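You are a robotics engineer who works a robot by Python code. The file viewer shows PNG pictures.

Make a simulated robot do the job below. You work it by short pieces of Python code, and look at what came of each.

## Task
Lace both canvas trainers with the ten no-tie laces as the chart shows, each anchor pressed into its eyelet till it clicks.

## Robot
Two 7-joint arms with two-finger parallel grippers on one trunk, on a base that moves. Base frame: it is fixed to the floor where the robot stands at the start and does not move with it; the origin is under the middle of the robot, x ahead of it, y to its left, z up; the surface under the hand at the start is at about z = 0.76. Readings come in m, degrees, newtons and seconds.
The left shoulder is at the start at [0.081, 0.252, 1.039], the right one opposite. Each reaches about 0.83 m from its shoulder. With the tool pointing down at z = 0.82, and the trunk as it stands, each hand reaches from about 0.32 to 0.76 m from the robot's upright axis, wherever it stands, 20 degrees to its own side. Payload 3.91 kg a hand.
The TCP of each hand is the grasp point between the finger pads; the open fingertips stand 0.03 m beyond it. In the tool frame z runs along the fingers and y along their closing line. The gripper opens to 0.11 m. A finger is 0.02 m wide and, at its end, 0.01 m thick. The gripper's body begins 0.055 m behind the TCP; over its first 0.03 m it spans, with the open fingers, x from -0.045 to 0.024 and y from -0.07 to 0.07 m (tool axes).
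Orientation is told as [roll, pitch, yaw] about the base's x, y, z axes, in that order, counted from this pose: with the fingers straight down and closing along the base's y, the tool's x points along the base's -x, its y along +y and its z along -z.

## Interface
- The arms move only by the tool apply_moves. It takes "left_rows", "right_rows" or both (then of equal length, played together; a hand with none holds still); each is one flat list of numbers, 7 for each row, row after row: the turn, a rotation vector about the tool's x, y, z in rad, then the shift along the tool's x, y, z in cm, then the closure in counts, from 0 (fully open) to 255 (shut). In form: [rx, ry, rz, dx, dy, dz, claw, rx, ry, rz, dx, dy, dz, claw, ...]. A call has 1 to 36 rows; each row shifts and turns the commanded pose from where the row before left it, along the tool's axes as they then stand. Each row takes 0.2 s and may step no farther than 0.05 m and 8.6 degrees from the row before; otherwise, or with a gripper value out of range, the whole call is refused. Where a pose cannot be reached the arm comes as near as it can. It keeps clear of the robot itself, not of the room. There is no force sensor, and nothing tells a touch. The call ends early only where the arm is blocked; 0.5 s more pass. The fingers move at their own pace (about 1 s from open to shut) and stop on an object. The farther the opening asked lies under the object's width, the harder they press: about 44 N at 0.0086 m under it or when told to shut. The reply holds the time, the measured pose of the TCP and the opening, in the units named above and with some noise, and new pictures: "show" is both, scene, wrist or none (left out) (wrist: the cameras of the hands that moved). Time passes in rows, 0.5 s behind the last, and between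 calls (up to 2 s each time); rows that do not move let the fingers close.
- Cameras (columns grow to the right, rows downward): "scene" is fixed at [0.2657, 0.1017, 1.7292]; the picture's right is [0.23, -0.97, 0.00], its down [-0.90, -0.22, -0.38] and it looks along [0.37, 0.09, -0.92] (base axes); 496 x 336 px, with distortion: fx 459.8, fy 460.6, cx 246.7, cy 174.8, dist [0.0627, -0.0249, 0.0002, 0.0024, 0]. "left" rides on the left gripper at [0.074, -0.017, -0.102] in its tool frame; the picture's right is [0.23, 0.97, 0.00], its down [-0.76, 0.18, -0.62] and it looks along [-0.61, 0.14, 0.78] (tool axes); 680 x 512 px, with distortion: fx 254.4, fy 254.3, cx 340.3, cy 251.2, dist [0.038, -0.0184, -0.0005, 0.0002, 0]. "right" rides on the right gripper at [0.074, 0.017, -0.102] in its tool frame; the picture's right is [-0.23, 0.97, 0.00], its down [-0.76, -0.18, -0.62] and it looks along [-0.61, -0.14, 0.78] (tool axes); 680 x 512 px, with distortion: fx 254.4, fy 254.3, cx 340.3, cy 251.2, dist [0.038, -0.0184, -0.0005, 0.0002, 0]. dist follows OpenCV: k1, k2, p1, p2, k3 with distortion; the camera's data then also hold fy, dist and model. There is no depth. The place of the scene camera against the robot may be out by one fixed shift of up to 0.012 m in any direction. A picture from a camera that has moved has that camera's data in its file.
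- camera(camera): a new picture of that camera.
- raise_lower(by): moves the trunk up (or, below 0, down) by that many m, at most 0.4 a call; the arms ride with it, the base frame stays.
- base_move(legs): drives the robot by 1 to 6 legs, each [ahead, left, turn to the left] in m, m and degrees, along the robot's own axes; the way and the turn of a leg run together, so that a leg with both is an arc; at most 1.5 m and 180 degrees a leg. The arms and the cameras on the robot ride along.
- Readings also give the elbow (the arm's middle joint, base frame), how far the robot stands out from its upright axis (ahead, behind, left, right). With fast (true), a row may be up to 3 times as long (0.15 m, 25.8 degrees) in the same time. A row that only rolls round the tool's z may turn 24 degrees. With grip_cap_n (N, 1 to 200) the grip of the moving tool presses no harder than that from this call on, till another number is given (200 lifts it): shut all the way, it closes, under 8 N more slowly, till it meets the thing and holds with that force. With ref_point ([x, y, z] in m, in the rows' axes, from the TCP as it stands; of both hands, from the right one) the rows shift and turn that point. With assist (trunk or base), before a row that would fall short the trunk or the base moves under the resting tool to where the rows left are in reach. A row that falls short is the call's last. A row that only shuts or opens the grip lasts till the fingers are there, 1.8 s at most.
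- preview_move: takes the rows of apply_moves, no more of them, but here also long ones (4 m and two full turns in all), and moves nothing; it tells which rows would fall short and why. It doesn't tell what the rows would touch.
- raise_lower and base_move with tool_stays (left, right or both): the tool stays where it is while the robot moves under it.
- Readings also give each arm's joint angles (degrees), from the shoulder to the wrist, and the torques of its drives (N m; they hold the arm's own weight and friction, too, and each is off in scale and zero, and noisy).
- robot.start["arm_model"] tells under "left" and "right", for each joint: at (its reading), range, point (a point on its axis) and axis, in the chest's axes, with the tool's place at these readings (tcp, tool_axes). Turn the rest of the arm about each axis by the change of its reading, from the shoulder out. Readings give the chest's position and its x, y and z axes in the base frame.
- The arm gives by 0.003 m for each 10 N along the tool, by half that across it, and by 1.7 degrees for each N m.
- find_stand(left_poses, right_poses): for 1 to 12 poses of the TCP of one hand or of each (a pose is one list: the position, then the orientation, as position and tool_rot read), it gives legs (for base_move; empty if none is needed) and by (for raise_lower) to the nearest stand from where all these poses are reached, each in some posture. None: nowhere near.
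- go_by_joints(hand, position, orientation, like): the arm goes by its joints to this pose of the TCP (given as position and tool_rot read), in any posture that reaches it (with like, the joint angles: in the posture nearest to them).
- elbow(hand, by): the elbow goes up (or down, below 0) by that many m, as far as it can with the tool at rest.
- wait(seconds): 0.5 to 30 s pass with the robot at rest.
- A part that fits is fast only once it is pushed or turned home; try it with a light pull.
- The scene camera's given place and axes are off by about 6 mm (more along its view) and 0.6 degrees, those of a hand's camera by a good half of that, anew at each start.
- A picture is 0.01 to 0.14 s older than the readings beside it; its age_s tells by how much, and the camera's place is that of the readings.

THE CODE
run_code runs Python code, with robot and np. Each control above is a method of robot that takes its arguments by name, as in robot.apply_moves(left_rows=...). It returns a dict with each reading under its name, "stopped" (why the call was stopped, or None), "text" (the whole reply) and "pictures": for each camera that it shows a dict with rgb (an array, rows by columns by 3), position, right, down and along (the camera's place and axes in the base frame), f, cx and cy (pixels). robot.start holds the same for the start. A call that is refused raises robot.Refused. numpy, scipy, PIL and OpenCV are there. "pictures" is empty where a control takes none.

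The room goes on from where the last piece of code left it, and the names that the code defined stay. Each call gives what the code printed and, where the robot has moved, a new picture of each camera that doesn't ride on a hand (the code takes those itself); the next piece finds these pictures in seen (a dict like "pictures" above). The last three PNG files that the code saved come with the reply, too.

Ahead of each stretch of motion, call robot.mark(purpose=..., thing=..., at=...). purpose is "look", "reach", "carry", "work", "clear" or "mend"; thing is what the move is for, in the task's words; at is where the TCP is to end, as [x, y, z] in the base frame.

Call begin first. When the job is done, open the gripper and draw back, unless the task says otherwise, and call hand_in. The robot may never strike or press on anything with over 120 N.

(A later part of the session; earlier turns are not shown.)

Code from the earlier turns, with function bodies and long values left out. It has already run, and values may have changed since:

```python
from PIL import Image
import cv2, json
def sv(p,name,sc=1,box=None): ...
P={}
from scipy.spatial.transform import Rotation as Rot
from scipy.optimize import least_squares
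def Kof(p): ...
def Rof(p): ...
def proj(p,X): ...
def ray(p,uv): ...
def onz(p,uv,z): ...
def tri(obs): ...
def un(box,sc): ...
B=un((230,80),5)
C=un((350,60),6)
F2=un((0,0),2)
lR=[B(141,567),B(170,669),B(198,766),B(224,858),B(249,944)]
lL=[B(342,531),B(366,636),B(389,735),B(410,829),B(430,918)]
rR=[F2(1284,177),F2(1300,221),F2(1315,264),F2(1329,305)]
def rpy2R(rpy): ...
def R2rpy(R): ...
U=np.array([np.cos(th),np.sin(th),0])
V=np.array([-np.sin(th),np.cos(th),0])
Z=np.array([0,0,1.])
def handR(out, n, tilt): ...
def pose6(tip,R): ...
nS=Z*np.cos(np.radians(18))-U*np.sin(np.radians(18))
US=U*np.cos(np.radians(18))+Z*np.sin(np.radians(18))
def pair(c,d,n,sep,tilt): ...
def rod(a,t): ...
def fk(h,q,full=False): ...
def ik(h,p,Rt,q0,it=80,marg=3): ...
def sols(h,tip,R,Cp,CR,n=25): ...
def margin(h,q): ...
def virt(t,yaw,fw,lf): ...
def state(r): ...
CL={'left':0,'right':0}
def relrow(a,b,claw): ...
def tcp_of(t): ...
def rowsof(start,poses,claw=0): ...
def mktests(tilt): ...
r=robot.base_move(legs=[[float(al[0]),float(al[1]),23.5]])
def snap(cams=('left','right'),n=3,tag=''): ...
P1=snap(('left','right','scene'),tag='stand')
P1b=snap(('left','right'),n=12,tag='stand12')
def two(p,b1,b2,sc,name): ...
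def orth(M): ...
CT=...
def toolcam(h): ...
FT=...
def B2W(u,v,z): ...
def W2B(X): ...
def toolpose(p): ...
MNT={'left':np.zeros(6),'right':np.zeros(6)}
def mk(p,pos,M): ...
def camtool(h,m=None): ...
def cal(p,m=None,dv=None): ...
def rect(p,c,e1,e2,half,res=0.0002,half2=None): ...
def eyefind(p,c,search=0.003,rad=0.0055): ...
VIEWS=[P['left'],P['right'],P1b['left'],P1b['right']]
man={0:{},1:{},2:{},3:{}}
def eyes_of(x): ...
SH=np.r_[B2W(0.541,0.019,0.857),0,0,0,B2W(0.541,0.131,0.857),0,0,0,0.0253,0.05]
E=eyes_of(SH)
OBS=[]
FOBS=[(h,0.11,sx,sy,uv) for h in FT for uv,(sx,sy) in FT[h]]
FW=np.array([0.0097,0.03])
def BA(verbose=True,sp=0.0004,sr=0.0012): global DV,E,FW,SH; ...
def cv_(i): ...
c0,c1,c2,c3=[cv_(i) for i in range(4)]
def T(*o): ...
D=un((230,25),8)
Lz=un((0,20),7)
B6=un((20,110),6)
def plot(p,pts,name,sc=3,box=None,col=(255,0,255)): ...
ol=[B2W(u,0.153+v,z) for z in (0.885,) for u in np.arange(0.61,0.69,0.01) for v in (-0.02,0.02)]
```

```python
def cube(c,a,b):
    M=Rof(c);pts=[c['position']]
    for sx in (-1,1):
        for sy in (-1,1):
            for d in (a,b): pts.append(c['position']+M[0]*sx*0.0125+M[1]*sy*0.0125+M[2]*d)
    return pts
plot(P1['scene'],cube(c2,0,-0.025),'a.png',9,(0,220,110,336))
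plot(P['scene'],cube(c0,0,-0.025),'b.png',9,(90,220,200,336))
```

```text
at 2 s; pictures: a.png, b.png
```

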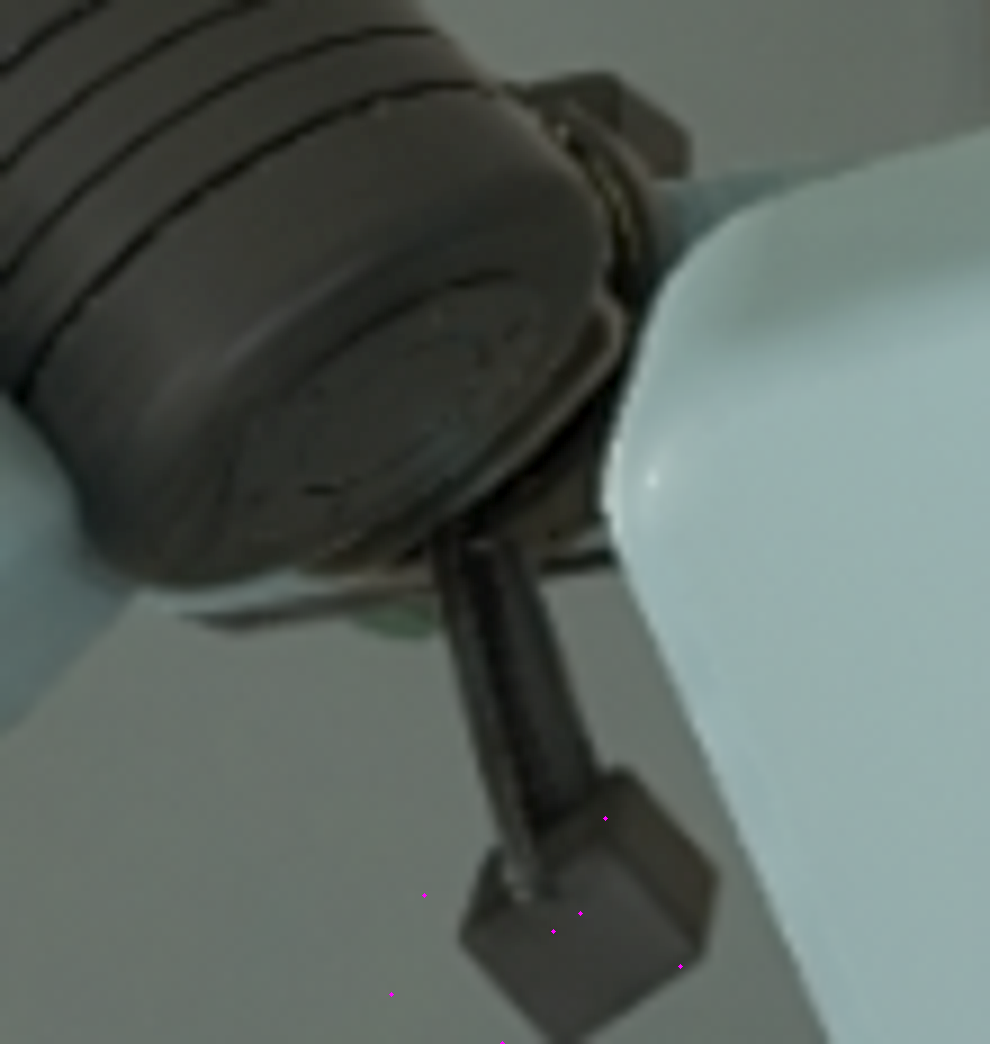

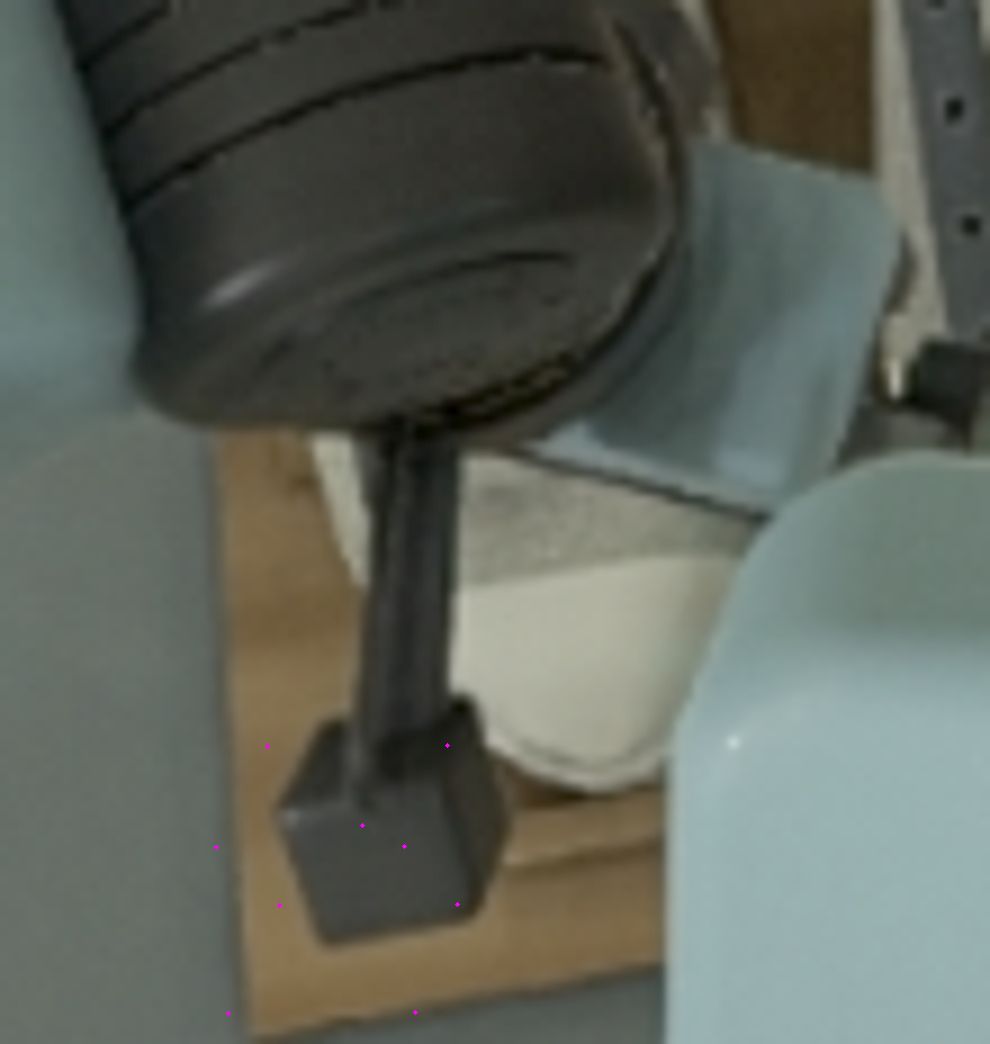

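```python
th=np.radians(24.0); U=np.array([np.cos(th),np.sin(th),0]); V=np.array([-np.sin(th),np.cos(th),0])
sl=np.radians(18.1); nS=Z*np.cos(sl)-U*np.sin(sl); US=U*np.cos(sl)+Z*np.sin(sl)
SH[3:6]=0;SH[9:12]=0
BA()
RS={k:v for k,v in r.items() if k not in('pictures','text')}
Cp=np.array(RS['chest position']);CR=orth(np.array(RS['chest axes']).T)
print(W2B(Cp))
def ikm(h,tcp,R,q0,Cp=Cp,CR=CR):
    p=CR.T@(tcp-Cp);Rc=CR.T@R;best=None;q=q0
    for m in (3,6,10,14,18,22,26,30):
        q,e=ik(h,p,Rc,q,60,m)
        if e>1e-3:break
        best=q
    return best
def yawd(a): a=np.radians(a);return V*np.cos(a)+US*np.sin(a)
def poses_for(col,shoe,tl,tr,ya=15):
    out=[];vc={'a':-0.136,'b':-0.240}[col]
    for u in (0.44,0.555,0.612,0.67):
        out.append((col+str(u),(B2W(u,vc+0.0285,0.782),handR(V,Z,tl)),(B2W(u,vc-0.0285,0.782),handR(-V,Z,tr))))
    for i,j in ((0,0),(1,2),(2,1),(3,4),(4,3)):
        d=yawd(ya*(i-j));out.append((shoe+str((i,j)),(E[shoe+'L%d'%i],handR(d,nS,tl)),(E[shoe+'R%d'%j],handR(-d,nS,tr))))
    return out
for col,shoe,tl,tr in (('a','l',12,28),('b','r',26,16)):
    for nm,L,Rr in poses_for(col,shoe,tl,tr):
        s=nm
        for h,t in (('left',L),('right',Rr)):
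            q=ikm(h,*tcp_of(t),np.array([100,30,-70,105,75,-80,-20.]))
            s+='  %s %s'%(h,None if q is None else (np.round(q).astype(int).tolist(),int(margin(h,q))))
        print(s)
```

```text
rms [0.06, 0.08, 0.06, 0.16]
finger [ 0.4 -0.4 -0.2  0.1 -0.4  0.2 -0.   0.2  0.1  0.2  0.1  0.4 -0.2 -0.1  0.1 -0.4]
shoe [0.5382 0.0203 0.8543] [-0.0599  0.3026  0.0598] sd [0.7834 0.5759 1.4355]
shoe [0.5384 0.1487 0.854 ] [-0.0853  0.1096 -0.007 ] sd [0.7626 0.6445 1.4424]
pitch,width [0.0252 0.0501] FW [0.0094 0.0292]
left [1.838  4.0384 3.6672] [ 0.1761  0.4016 -0.1888]
right [-3.8013  3.7953  4.8482] [0.041  0.0792 0.2905]
dv [[0.25, 0.62, -0.19], [0.01, 0.15, 0.16], [-0.33, -0.41, 0.23], [0.06, -0.3, -0.2]]
[ 0.143  -0.0558  1.0495]
a0.44  left ([107, 13, -82, 118, 74, -89, 13], 26)  right ([89, 53, -66, 137, 79, -74, -13], 7)
a0.555  left ([110, 13, -81, 96, 79, -85, -8], 30)  right ([95, 44, -65, 113, 86, -77, -28], 31)
a0.612  left ([111, 10, -80, 83, 80, -85, -18], 30)  right ([98, 39, -65, 99, 88, -78, -36], 37)
a0.67  left ([110, 4, -74, 65, 77, -87, -31], 26)  right ([101, 32, -65, 83, 89, -80, -45], 35)
l(0, 0)  left None  right ([107, -1, -79, 108, 54, -81, 9], 22)
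l(1, 2)  left ([100, 68, -62, 140, 73, -82, -7], 3)  right ([111, -1, -76, 94, 68, -78, -18], 22)
l(2, 1)  left ([105, 63, -64, 131, 81, -86, -42], 13)  right ([111, -1, -82, 107, 49, -80, 26], 22)
l(3, 4)  left ([103, 63, -61, 130, 75, -84, -12], 13)  right ([119, -1, -81, 84, 78, -71, -25], 22)
l(4, 3)  left ([108, 58, -64, 120, 82, -88, -47], 23)  right ([109, -1, -77, 99, 51, -79, 16], 22)
b0.44  left ([98, 3, -78, 109, 64, -82, 10], 26)  right ([93, 66, -66, 138, 85, -81, -22], 6)
b0.555  left ([105, 3, -78, 87, 75, -74, -9], 26)  right ([98, 54, -66, 114, 87, -85, -35], 30)
b0.612  left ([104, -1, -72, 73, 75, -76, -21], 22)  right ([103, 48, -70, 100, 88, -85, -41], 30)
b0.67  left ([117, -5, -90, 54, 99, -64, -34], 18)  right ([107, 41, -72, 84, 89, -85, -49], 30)
r(0, 0)  left ([98, 51, -65, 141, 69, -77, -9], 3)  right ([109, 13, -77, 123, 61, -94, 10], 20)
r(1, 2)  left ([97, 50, -64, 141, 62, -78, 6], 3)  right ([118, 15, -81, 111, 73, -85, -13], 30)
r(2, 1)  left ([103, 47, -64, 126, 81, -80, -33], 18)  right ([111, 14, -78, 121, 59, -93, 24], 22)
r(3, 4)  left ([100, 48, -63, 131, 66, -77, -1], 12)  right ([119, 14, -78, 101, 75, -85, -22], 30)
r(4, 3)  left ([106, 43, -63, 116, 84, -81, -40], 28)  right ([118, 15, -81, 112, 65, -85, 18], 30)
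at 2 s; pictures: none, as the robot has not moved
```

```python
def fl(a): return [float(x) for x in a]
LAST=None
def upd(r):
    global LAST
    LAST={k:v for k,v in r.items() if k not in('pictures','text')};return LAST
TL,TR=12,28
pR=B2W(0.535,-0.25,0.975);RR=handR(-V,Z,TR)
pL=B2W(0.535,-0.04,0.985);RL=handR(V,Z,TL)
qR=ikm('right',pR,RR,np.array([95,44,-65,113,86,-77,-28.]));qL=ikm('left',pL,RL,np.array([110,13,-81,96,79,-85,-8.]))
print(qR,qL)
robot.mark(purpose='reach',thing='yellow lace, right anchor',at=fl(pR))
r=robot.go_by_joints(hand='right',position=fl(pR),orientation=fl(R2rpy(RR)),like=fl(qR));print(r['text']);upd(r)
```

```text
[113.6825  54.6611 -58.3759 115.4787 108.7056 -89.     -27.4768] [139.0732  23.2621 -85.2568 103.9187 108.0014 -85.      -7.2193]
time_s: 7.8
left_position: [0.3271, 0.3812, 1.0239]
left_tool_rot: [0.1, 0.0, 23.5]
left_width: 0.1102
left_joint angles: [16.0, 127.6, 39.6, 127.1, 128.5, -81.3, 52.8]
left_joint torques: [8.6, 7.04, 5.24, -3.97, 0.03, -0.01, -0.04]
left_elbow: [0.0474, 0.5089, 1.2433]
right_position: [0.5902, -0.0105, 0.9752]
right_tool_rot: [-0.1, -27.9, 113.8]
right_width: 0.11
right_joint angles: [110.8, 54.0, -55.4, 115.9, 107.4, -90.2, -26.8]
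right_joint torques: [15.13, 1.36, 8.63, 1.53, 0.39, 0.45, -0.22]
right_elbow: [0.5667, -0.3671, 1.0093]
trunk travel left (down, up): [-0.3, 0.214]
robot x, y, heading: [0.0953, -0.0177, 23.5]
stands out: [0.527, 0.315, 0.582, 0.584]
chest position: [0.1537, 0.0063, 1.0519]
chest axes: [[0.7649, 0.3328, -0.5515], [-0.399, 0.917, 0.0], [0.5057, 0.22, 0.8341]]
at 8 s; pictures: scene
```

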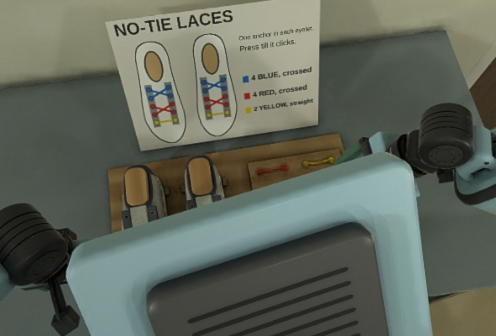

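```python
P2=snap(('right',),n=6,tag='r hover')
robot.mark(purpose='reach',thing='yellow lace, left anchor',at=fl(pL))
qL=ik('left',CR.T@(pL-Cp),CR.T@RL,np.array([115,22,-72,104,90,-95,-10.]))[0];print(qL)
r=robot.go_by_joints(hand='left',position=fl(pL),orientation=fl(R2rpy(RL)),like=fl(qL));print(r['text']);upd(r)
P3=snap(('left','right'),n=6,tag='hover')
sv(P2['right'],'a.png',2);sv(P3['left'],'l.png',2);sv(P3['right'],'r.png',2)
```

```text
[ 123.4313   19.5995  -66.5208  103.9513   96.6123 -100.7518   -3.778 ]
Traceback (most recent call last):
  File "code19", line 5, in <module>
    r=robot.go_by_joints(hand='left',position=fl(pL),orientation=fl(R2rpy(RL)),like=fl(qL));print(r['text']);upd(r)
Refused: it found no way there; nothing moved
at 8 s; pictures: scene
```

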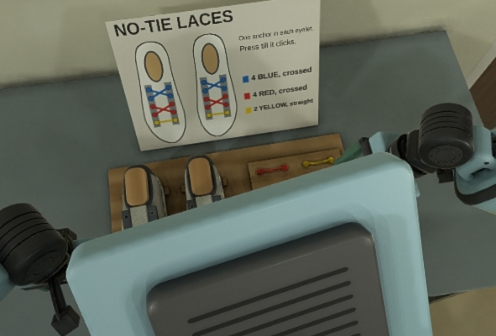

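```python
Cp=np.array(LAST['chest position']);CR=orth(np.array(LAST['chest axes']).T)
q0=np.array(LAST['left_joint angles'])
def jpath(h,a,b,n=11): return np.array([W2B(Cp+CR@fk(h,a+(b-a)*s)[0]) for s in np.linspace(0,1,n)])
print(jpath('left',q0,qL))
sv(P2['right'],'a.png',2)
L=sols('left',pL+0.03*RL[:,2],RL,Cp,CR,80)
for q in sorted(L,key=lambda q:q[0]):
    if q[5]<0:
        pp=jpath('left',q0,q,21);d=pp[-1]-pp[0];d/=np.linalg.norm(d);e=pp-pp[0];dev=np.linalg.norm(e-np.outer(e@d,d),axis=1).max()
        print(np.round(q),round(dev,3),round(pp[:,2].min(),3))
```

```text
[[ 0.4533  0.2145  1.0241]
 [ 0.4617  0.2688  1.0322]
 [ 0.4665  0.3073  1.0236]
 [ 0.4756  0.3238  1.0031]
 [ 0.4925  0.3151  0.9791]
 [ 0.5154  0.2817  0.9604]
 [ 0.5383  0.228   0.9526]
 [ 0.5543  0.1606  0.9561]
 [ 0.5586  0.0881  0.9673]
 [ 0.5507  0.0187  0.9797]
 [ 0.5351 -0.0408  0.9884]]
[ 115.   16.  -57.  104.   90. -110.   -3.] 0.121 0.937
[ 115.   16.  -57.  104.   90. -110.   -3.] 0.121 0.937
[ 115.   16.  -57.  104.   90. -109.   -3.] 0.121 0.937
[124.  20. -68. 104.  97. -99.  -4.] 0.109 0.952
[125.  21. -70. 104.  98. -98.  -4.] 0.108 0.954
[ 159.   21. -110.  104.  125.  -66.  -17.] 0.073 0.985
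[ 164.   19. -116.  104.  130.  -62.  -20.] 0.068 0.985
[ 167.   18. -119.  104.  134.  -60.  -23.] 0.064 0.985
at 8 s; pictures: a.png
```

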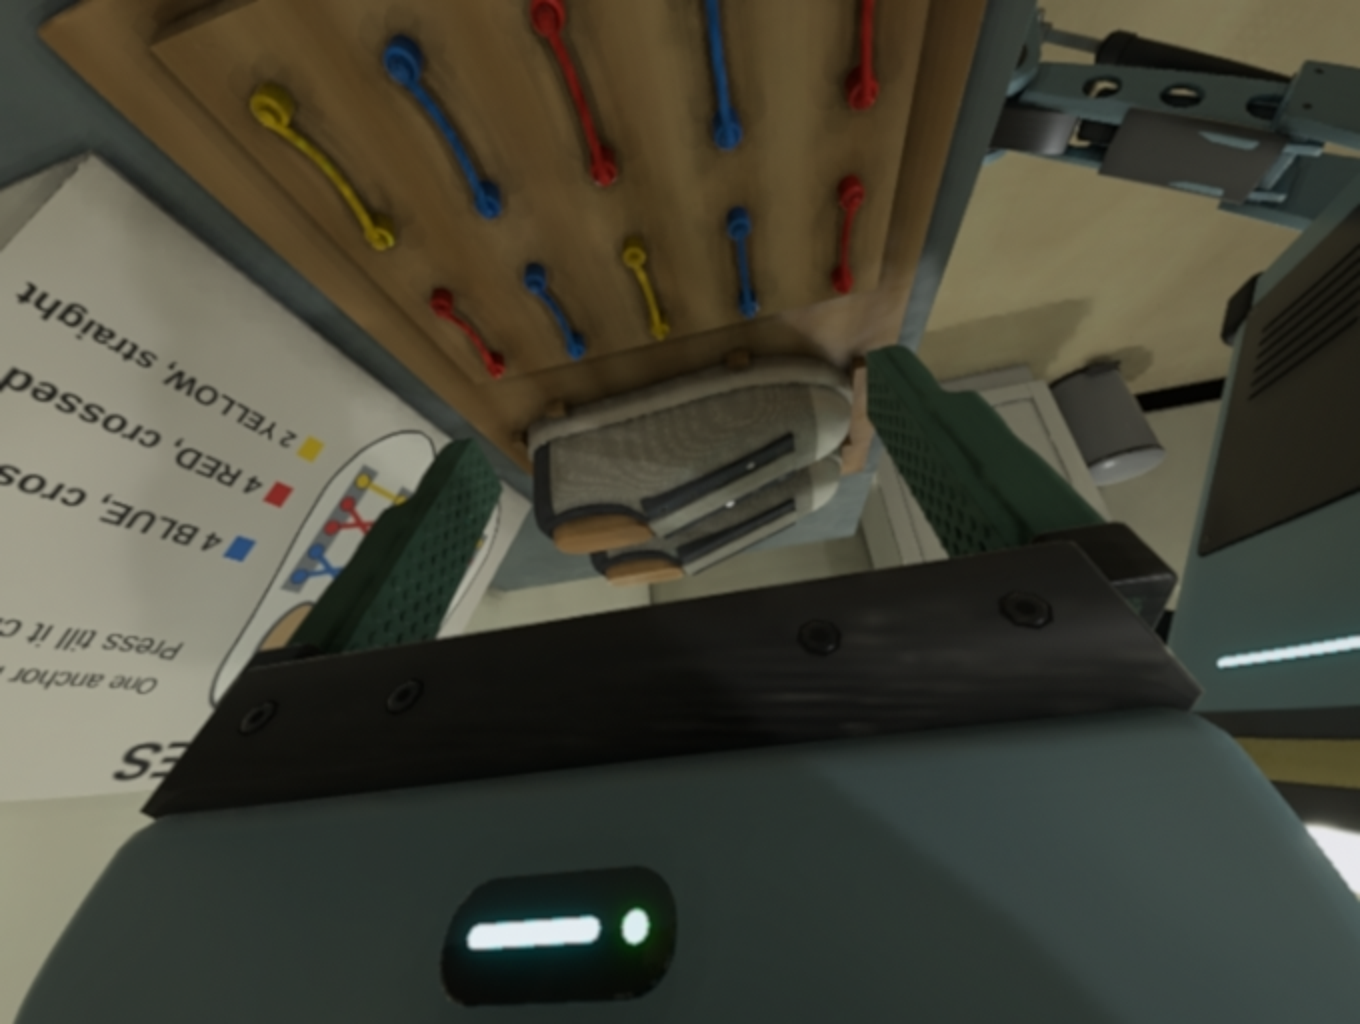

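```python
r=robot.find_stand(left_poses=[fl(pL)+fl(R2rpy(RL))]);print(r['legs'],r['by'])
PF=poses_for('a','l',12,28)
for nm,L,Rr in PF:
    r=robot.find_stand(left_poses=[pose6(*L)]);r2=robot.find_stand(right_poses=[pose6(*Rr)]);print(nm,r['legs'],r['by'],r2['legs'],r2['by'])
r=robot.find_stand(left_poses=[pose6(*x[1]) for x in PF],right_poses=[pose6(*x[2]) for x in PF]);print(r['legs'],r['by'])
PFb=poses_for('b','r',26,16)
r=robot.find_stand(left_poses=[pose6(*x[1]) for x in PFb],right_poses=[pose6(*x[2]) for x in PFb]);print(r['legs'],r['by'])
```

```text
[] 0.0
a0.44 [] 0.0 [] 0.0
a0.555 [] 0.0 [] 0.0
a0.612 [] -0.1 [] 0.0
a0.67 [[0.075, 0.0, 0.0]] 0.0 [] 0.0
l(0, 0) [] 0.0 [] 0.0
l(1, 2) [] 0.0 [] 0.0
l(2, 1) [] 0.0 [] 0.0
l(3, 4) [] 0.0 [] 0.0
l(4, 3) [] 0.0 [] 0.0
[] -0.1
[[0.0, -0.075, 0.0]] -0.1
at 8 s; pictures: scene
```

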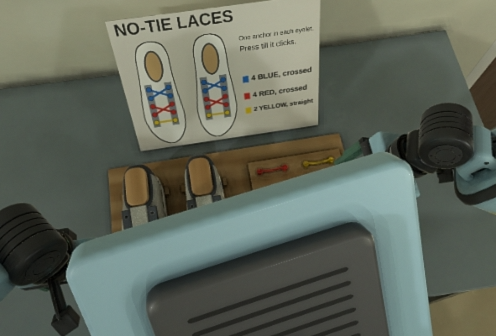

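```python
CMD=state(LAST);CMD['right']=(pR,RR)
ny=CR[:,1];Mi=np.eye(3)-2*np.outer(ny,ny)
def mirror(t): return (Cp+Mi@(t[0]-Cp),Mi@t[1]@np.diag([1,-1,1]))
def pv(h,ts):
    r=robot.preview_move(**{h+'_rows':rowsof(CMD[h],ts,200)});return r['text']
print('hover',pv('right',[mirror((pL,RL))]))
for nm,L,Rr in PF+PFb:
    t=mirror(tcp_of(L));print(nm,'Lm',pv('right',[(t[0]+0.05*Z,t[1]),t])[:160])
    t=tcp_of(Rr);print(nm,'R',pv('right',[(t[0]+0.05*Z,t[1]),t])[:160])
```

```text
hover every row is in reach
a0.44 Lm every row is in reach
a0.44 R every row is in reach
a0.555 Lm every row is in reach
a0.555 R every row is in reach
a0.612 Lm every row is in reach
a0.612 R every row is in reach
a0.67 Lm every row is in reach
a0.67 R every row is in reach
l(0, 0) Lm every row is in reach
l(0, 0) R every row is in reach
l(1, 2) Lm every row is in reach
l(1, 2) R every row is in reach
l(2, 1) Lm every row is in reach
l(2, 1) R every row is in reach
l(3, 4) Lm every row is in reach
l(3, 4) R every row is in reach
l(4, 3) Lm every row is in reach
l(4, 3) R every row is in reach
b0.44 Lm every row is in reach
b0.44 R every row is in reach
b0.555 Lm every row is in reach
b0.555 R every row is in reach
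b0.612 Lm every row is in reach
b0.612 R every row is in reach
b0.67 Lm every row is in reach
b0.67 R every row is in reach
r(0, 0) Lm every row is in reach
r(0, 0) R every row is in reach
r(1, 2) Lm every row is in reach
r(1, 2) R every row is in reach
r(2, 1) Lm every row is in reach
r(2, 1) R every row is in reach
r(3, 4) Lm every row is in reach
r(3, 4) R every row is in reach
r(4, 3) Lm every row is in reach
r(4, 3) R every row is in reach
at 8 s; pictures: scene
```

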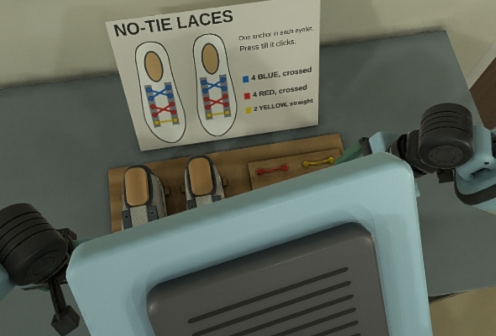

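```python
done=False
for (u,v,z) in [(0.535,-0.04,0.96),(0.535,0.02,0.975),(0.535,0.10,0.98),(0.52,0.18,0.99)]:
    for seed in ([110,25,-80,104,90,-85,-10.],[100,40,-60,110,85,-95,-15.]):
        pL=B2W(u,v,z);qL,e=ik('left',CR.T@(pL-Cp),CR.T@RL,np.array(seed))
        robot.mark(purpose='reach',thing='yellow lace, left anchor',at=fl(pL))
        try:
            r=robot.go_by_joints(hand='left',position=fl(pL),orientation=fl(R2rpy(RL)),like=fl(qL));done=True;break
        except robot.Refused as ex: print(u,v,z,np.round(qL),ex)
    if done:break
if done:
    print(r['text']);upd(r);CMD['left']=(pL,RL)
    P3=snap(('left','right'),n=6,tag='hover')
    sv(P3['left'],'l.png',2);sv(P3['right'],'r.png',2)
```

```text
0.535 -0.04 0.96 [124.  22. -73. 106.  97. -95.  -4.] it found no way there; nothing moved
0.535 -0.04 0.96 [ 115.   18.  -61.  106.   89. -105.   -4.] it found no way there; nothing moved
time_s: 12.6
left_position: [0.4809, 0.2364, 0.976]
left_tool_rot: [-0.1, -11.7, -66.0]
left_width: 0.1102
left_joint angles: [125.2, 31.1, -70.4, 110.2, 100.7, -96.9, -8.4]
left_joint torques: [15.77, -0.31, 7.2, -0.62, -0.05, 0.24, 0.02]
left_elbow: [0.2818, 0.4994, 1.0596]
right_position: [0.5904, -0.0101, 0.9754]
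right_tool_rot: [-0.2, -28.0, 113.9]
right_width: 0.11
right_joint angles: [111.0, 53.9, -55.3, 115.8, 107.4, -90.3, -26.7]
right_joint torques: [14.37, 1.06, 8.2, 1.5, 0.35, 0.45, -0.13]
right_elbow: [0.5692, -0.3644, 1.0072]
trunk travel left (down, up): [-0.3, 0.214]
robot x, y, heading: [0.0953, -0.0177, 23.5]
stands out: [0.527, 0.315, 0.47, 0.584]
chest position: [0.1542, 0.0071, 1.0512]
chest axes: [[0.7642, 0.3325, -0.5527], [-0.399, 0.9169, 0.0], [0.5068, 0.2205, 0.8334]]
at 13 s; pictures: scene, l.png, r.png
```

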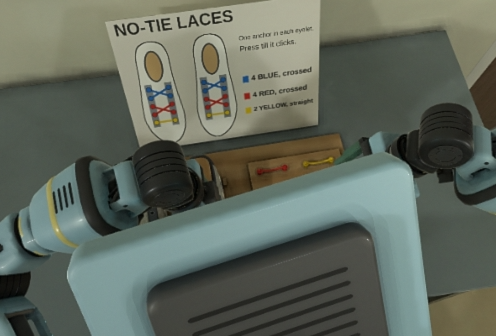

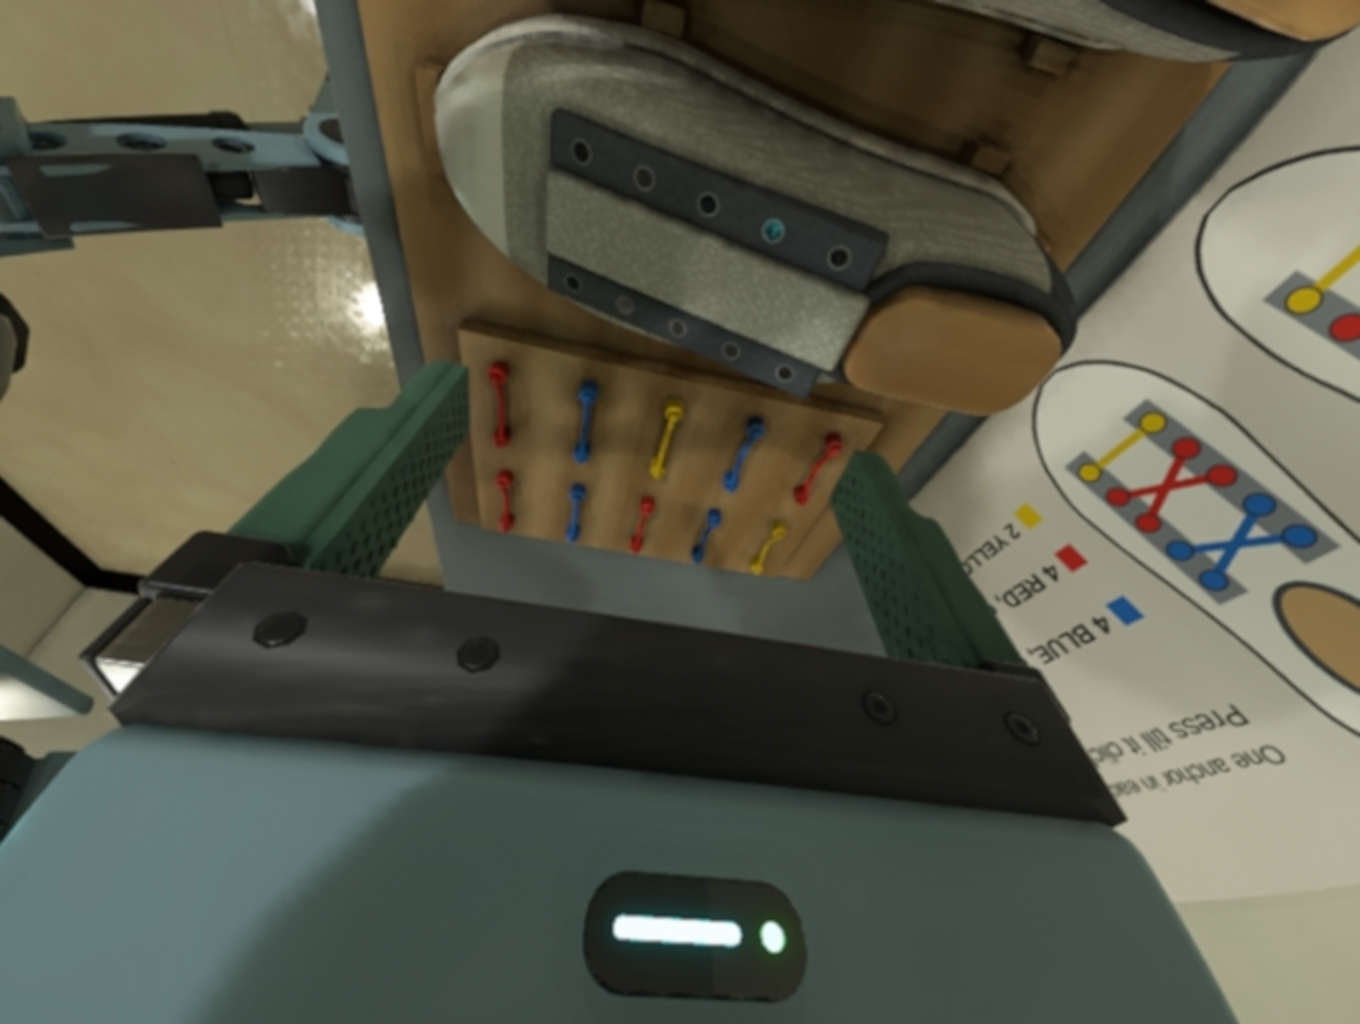

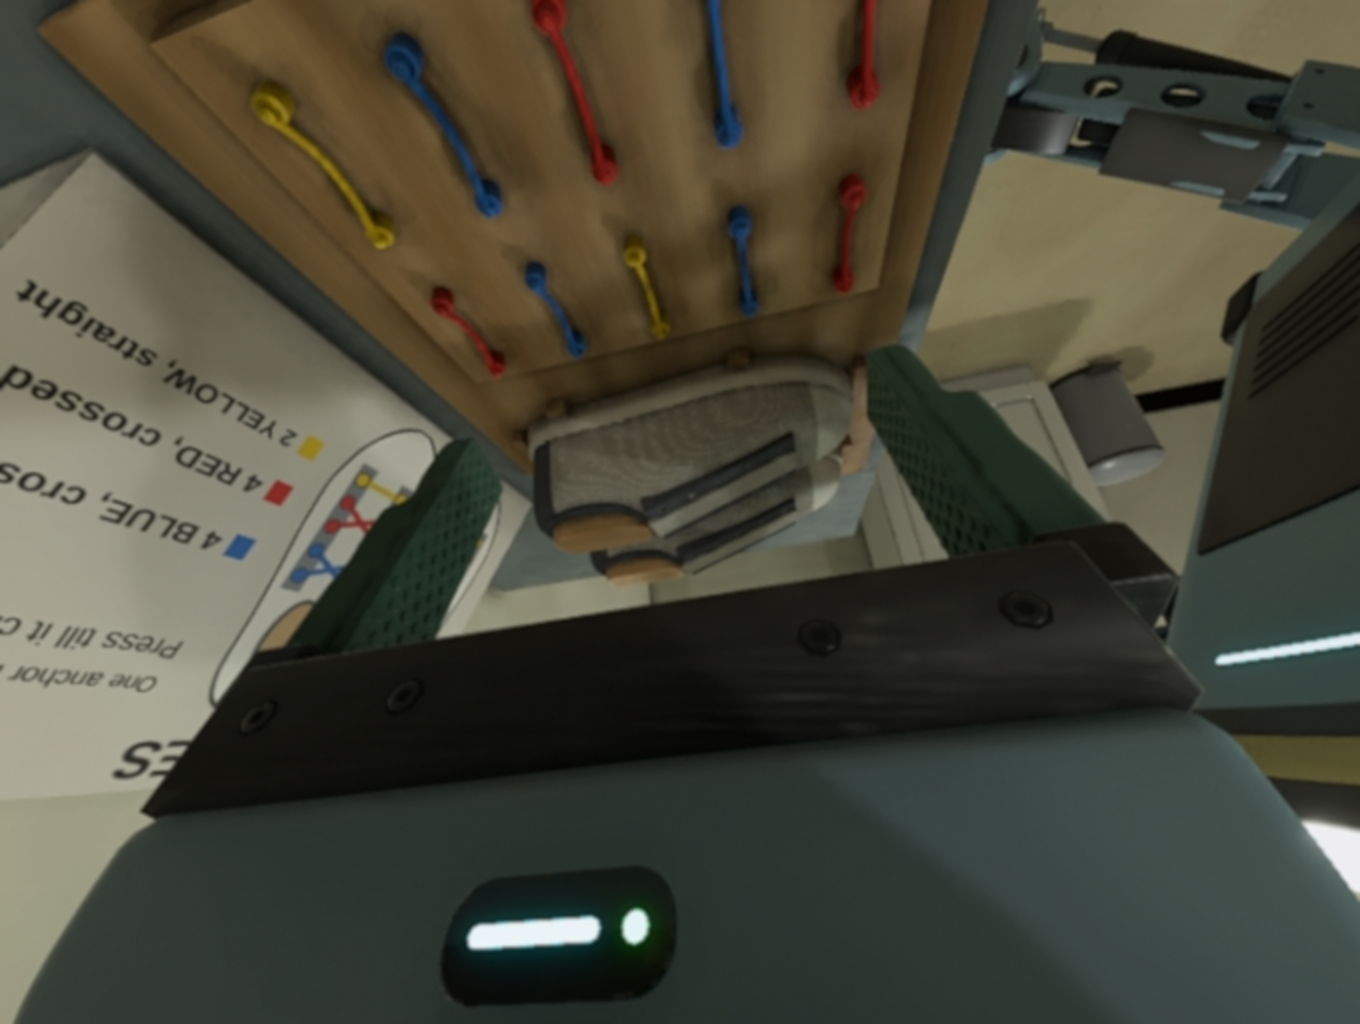

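```python
def addview(p,keys=None,qmin=0.7,search=0.003):
    VIEWS.append(p);vi=len(VIEWS)-1;c=cal(p);n=0
    for k in (keys or E):
        uv=proj(c,E[k])[0];d=c['position']-E[k]
        if not(8<uv[0]<672 and 8<uv[1]<300) or (d@nS)/np.linalg.norm(d)<0.35 or (E[k]-c['position'])@c['along']<0.03: continue
        w,q=eyefind(c,E[k],search)
        if w is not None and q>qmin: OBS.append((vi,k,w));n+=1
    print('view',vi,p['cam'],n,'eyelets');return vi
addview(P3['left'],[k for k in E if k[0]=='r']);BA()
from scipy.spatial.transform import Slerp
from scipy.interpolate import BSpline
def interp(ctrl,s):
    # ctrl: list of (pos,R); clamped quadratic B-spline (rounded corners), s in 0..1
    n=len(ctrl);k=min(2,n-1);kn=np.r_[[0]*k,np.linspace(0,1,n-k+1),[1]*k]
    Rb=ctrl[0][1];c=np.array([np.r_[p,Rot.from_matrix(R@Rb.T).as_rotvec()] for p,R in ctrl]);y=BSpline(kn,c,k)(s)
    return [(a[:3],Rot.from_rotvec(a[3:]).as_matrix()@Rb) for a in y]
def plan(ctrl,vmax=0.035,wmax=6.5,ease=True,nmin=1):
    # ctrl: {hand:[tcp poses]} starting after the commanded pose
    s=np.linspace(0,1,301);dense={h:interp([CMD[h]]+list(c),s) for h,c in ctrl.items()}
    cost=np.zeros(300)
    for h,d in dense.items():
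        p=np.array([a[0] for a in d]);Rr=Rot.from_matrix([a[1] for a in d])
        cost=np.maximum(cost,np.maximum(np.linalg.norm(np.diff(p,axis=0),axis=1)/vmax,np.degrees((Rr[1:]*Rr[:-1].inv()).magnitude())/wmax))
    cum=np.r_[0,np.cumsum(cost+1e-9)];tot=cum[-1]
    if ease:
        n=max(nmin,int(np.ceil(tot+1.6))) if tot>0.3 else max(nmin,1)
        w=np.minimum(1,np.minimum((np.arange(n)+1)/2.0,(n-np.arange(n))/3.0))
        while tot/w.sum()>1.0: n+=1;w=np.minimum(1,np.minimum((np.arange(n)+1)/2.0,(n-np.arange(n))/3.0))
    else: n=max(nmin,int(np.ceil(tot)));w=np.ones(n)
    ss=np.interp(np.cumsum(w)/w.sum()*tot,cum,s);ss[-1]=1
    return {h:interp([CMD[h]]+list(c),ss) for h,c in ctrl.items()}
def cnt(w): return float(np.clip(255*(1-w/0.11),0,255))
def mkrows(h,poses,claw):
    cl=np.broadcast_to(np.array(claw,float),(len(poses),));out=[];a=CMD[h]
    for b,c in zip(poses,cl): out+=relrow(a,b,c);a=b
    return fl(out)
HIST=[]
def run(paths,claw=None,check=True,quiet=False,**kw):
    claw=claw or {}
    args={h+'_rows':mkrows(h,p,claw.get(h,CL[h])) for h,p in paths.items()}
    if check:
        t=robot.preview_move(**args)['text']
        if not t.startswith('every row'): raise RuntimeError(t)
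    r=robot.apply_moves(**args,**kw);upd(r)
    for h,p in paths.items(): CMD[h]=p[-1];CL[h]=args[h+'_rows'][-1]
    HIST.append((dict(CMD),LAST))
    if r['stopped']: print('STOPPED',r['stopped'],r['text'][:600])
    if not quiet: rep()
    return r
def rep():
    S=state(LAST)
    for h in S:
        print(h,'t',LAST['time_s'],'tip',W2B(S[h][0]+0.03*S[h][1][:,2]),'err mm',np.round(W2B(S[h][0]-CMD[h][0])*1e3,1),'deg',np.round(np.degrees(W2B(Rot.from_matrix(S[h][1]@CMD[h][1].T).as_rotvec())),1),'w',LAST[h+'_width'],'q',np.round(LAST[h+'_joint angles']).astype(int).tolist())
c0,c1,c2,c3=[cv_(i) for i in range(4)]
aL=tri([(c3,D(1334,1044)),(c2,Lz(480,925))])[0];aR=tri([(c3,D(1003,1121)),(c2,Lz(118,860))])[0];print(W2B(aL),W2B(aR))
print('rack',T((c0,F2(366,250)),(c1,C(958,63)),(c2,F2(108,30)),(c3,F2(803,27))))
tL=B2W(0.554,-0.107+0.003,0.812);tR=B2W(0.554,-0.165,0.812)
ctrl={'left':[tcp_of((B2W(0.55,-0.085,0.92),RL)),tcp_of((tL,RL))],'right':[tcp_of((B2W(0.55,-0.19,0.87),RR)),tcp_of((tR,RR))]}
pa=plan(ctrl);print(len(pa['left']))
robot.mark(purpose='reach',thing='yellow lace',at=fl(pa['right'][-1][0]))
run(pa,{'left':cnt(0.024),'right':cnt(0.024)})
P4=snap(n=6,tag='pregrasp a2');sv(P4['left'],'l.png',2);sv(P4['right'],'r.png',2)
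```

```text
view 4 left 9 eyelets
rms [0.06, 0.08, 0.06, 0.16, 0.1]
finger [ 0.4 -0.4 -0.2  0.2 -0.4  0.2 -0.1  0.1  0.1  0.2  0.2  0.4 -0.2 -0.1  0.1 -0.4]
shoe [0.5383 0.0205 0.8543] [0.0855 0.2272 0.0325] sd [0.4059 0.3704 1.1447]
shoe [0.5385 0.1488 0.8543] [ 0.0175  0.1055 -0.0049] sd [0.4655 0.4139 1.2258]
pitch,width [0.0252 0.05  ] FW [0.0094 0.0291]
left [2.0574 3.7132 3.6498] [ 0.0641  0.3219 -0.2188]
right [-3.8346  3.7494  4.7413] [0.018  0.0948 0.2976]
dv [[0.18, 0.53, -0.39], [-0.03, 0.14, 0.14], [-0.34, -0.54, 0.27], [0.07, -0.27, -0.21], [0.09, 0.12, 0.16]]
[ 0.5543 -0.1074  0.7906] [ 0.5532 -0.1647  0.7931]
rack (array([ 0.4143, -0.0851,  0.7775]), np.float64(1.4))
8
left t 14.5 tip [ 0.554  -0.1038  0.8115] err mm [ 0.   0.2 -0.5] deg [-0.   0.1 -0. ] w 0.0236 q [116, 14, -83, 98, 85, -84, -6]
right t 14.5 tip [ 0.5533 -0.165   0.8111] err mm [-0.7  0.1 -0.9] deg [-0.1  0.1 -0.1] w 0.0235 q [100, 45, -66, 114, 89, -78, -26]
at 15 s; pictures: scene, l.png, r.png
```

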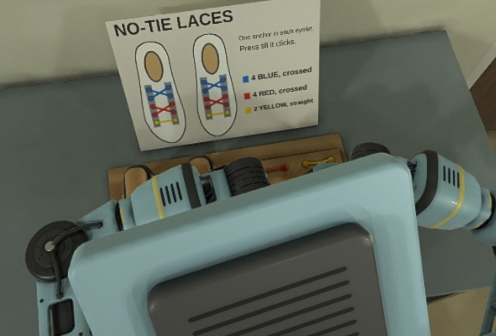

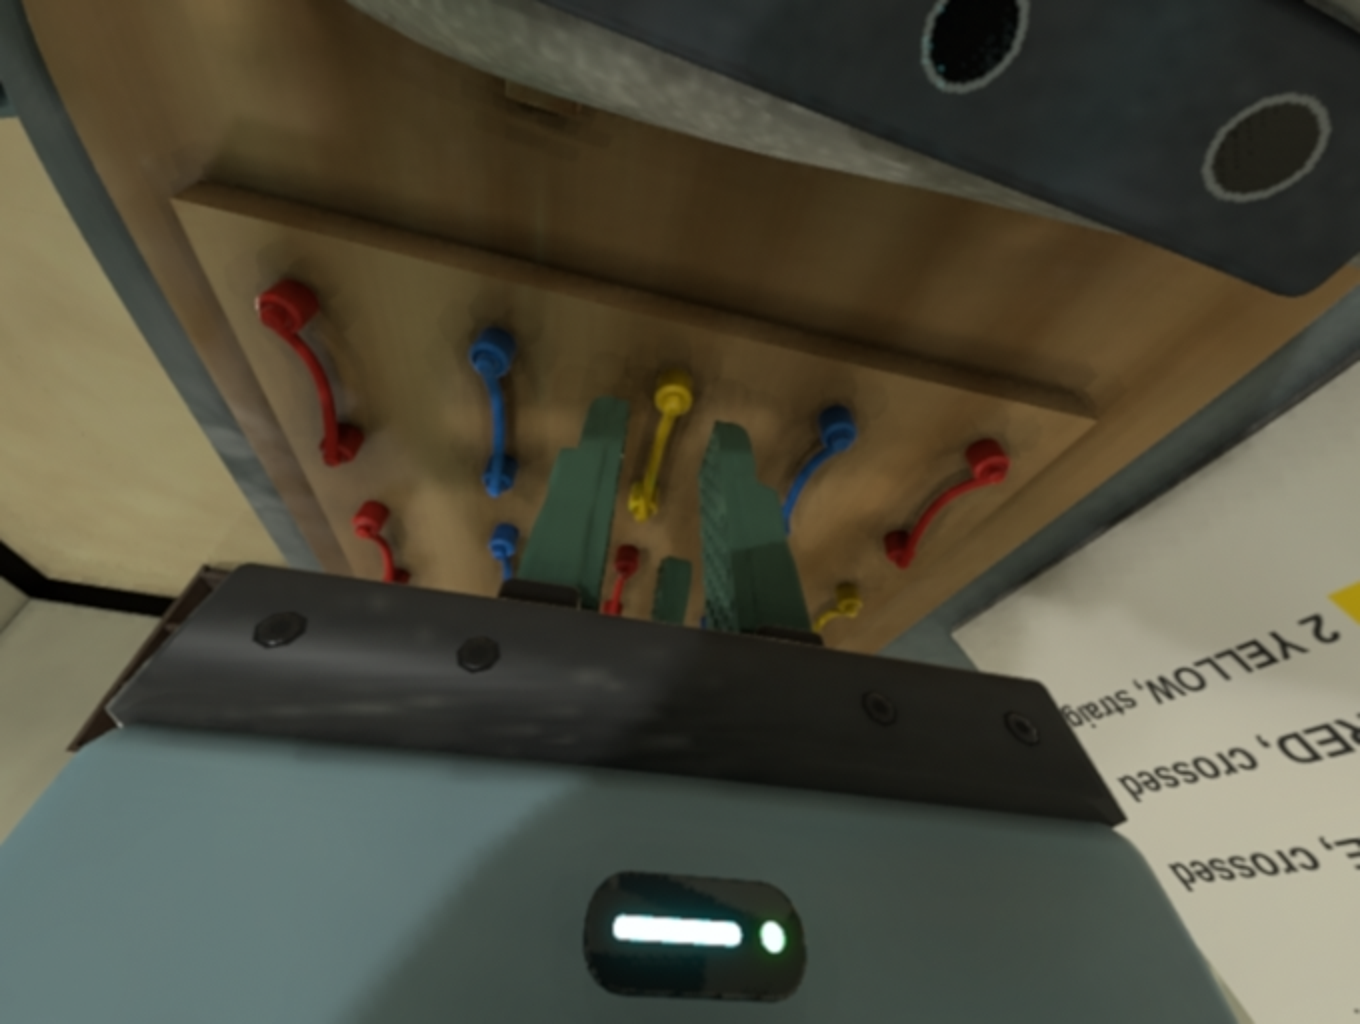

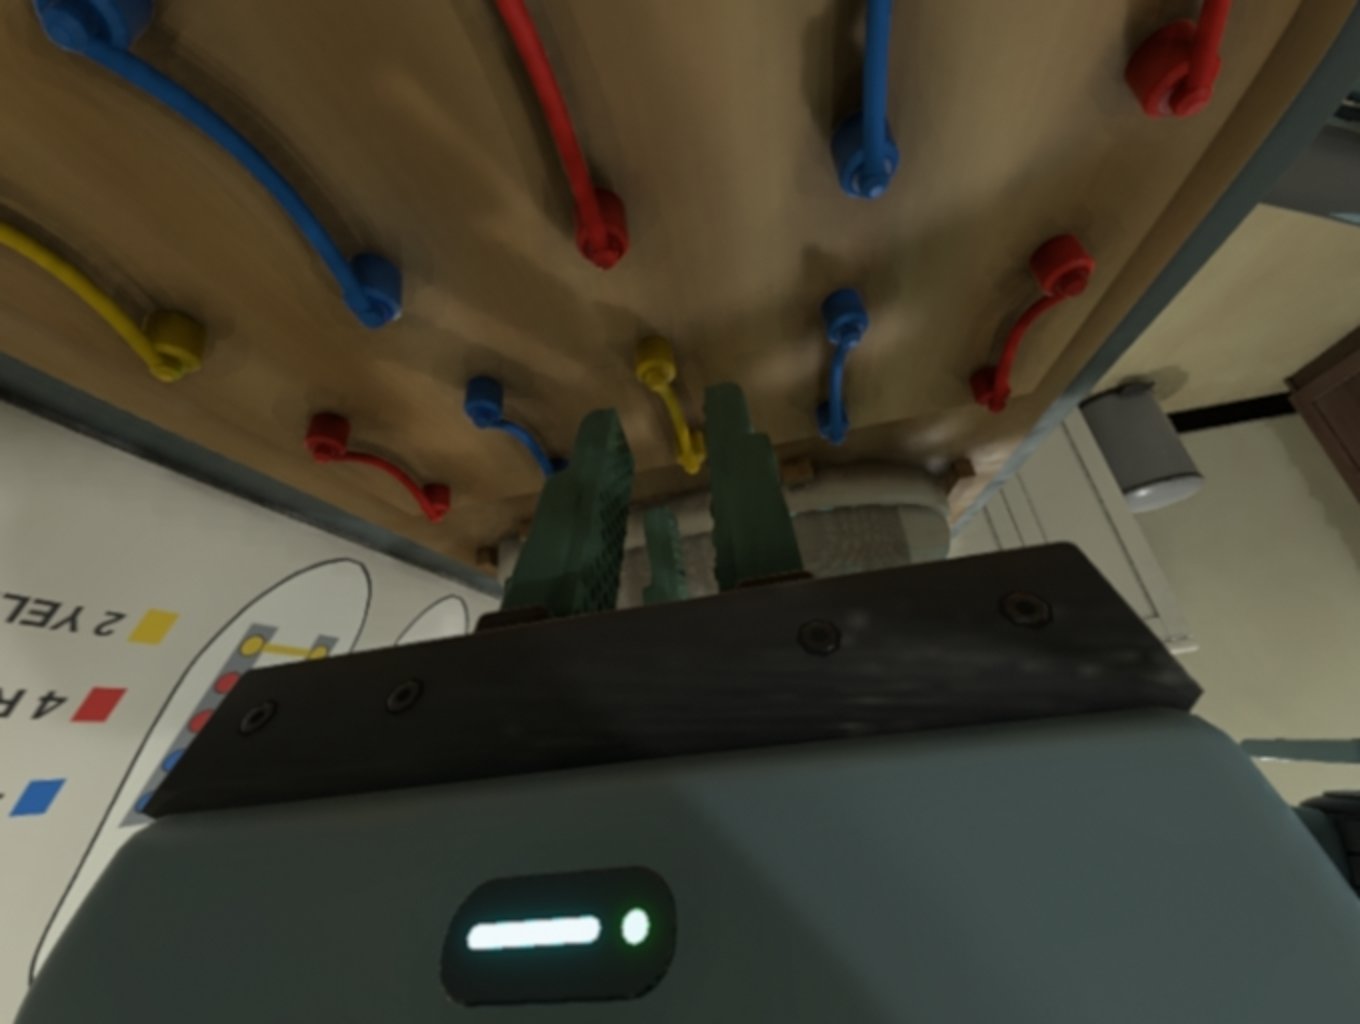

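```python
def zoom(p,box,sc,g=0.7):
    a=Image.fromarray(p['rgb']).crop(box);a=a.resize((a.width*sc,a.height*sc),Image.BICUBIC)
    return (255*(np.array(a)/255.)**g).astype(np.uint8)
def grid(ims,name,cols=3):
    h=max(i.shape[0] for i in ims);w=max(i.shape[1] for i in ims);rows=(len(ims)+cols-1)//cols
    G=np.zeros((rows*h,cols*w,3),np.uint8)
    for k,i in enumerate(ims): G[k//cols*h:k//cols*h+i.shape[0],k%cols*w:k%cols*w+i.shape[1]]=i
    Image.fromarray(G).save(name)
grid([zoom(P4['left'],(115,130,175,190),8),zoom(P4['left'],(465,205,525,265),8),zoom(P4['right'],(555,0,615,60),8),zoom(P4['right'],(500,105,560,165),8),zoom(P4['right'],(55,140,115,200),8),zoom(P4['right'],(145,195,205,255),8)],'a.png')
grid([zoom(P4['left'],(280,170,390,290),7),zoom(P4['right'],(275,155,385,275),7)],'b.png',2)
```

```text
at 15 s; pictures: a.png, b.png
```

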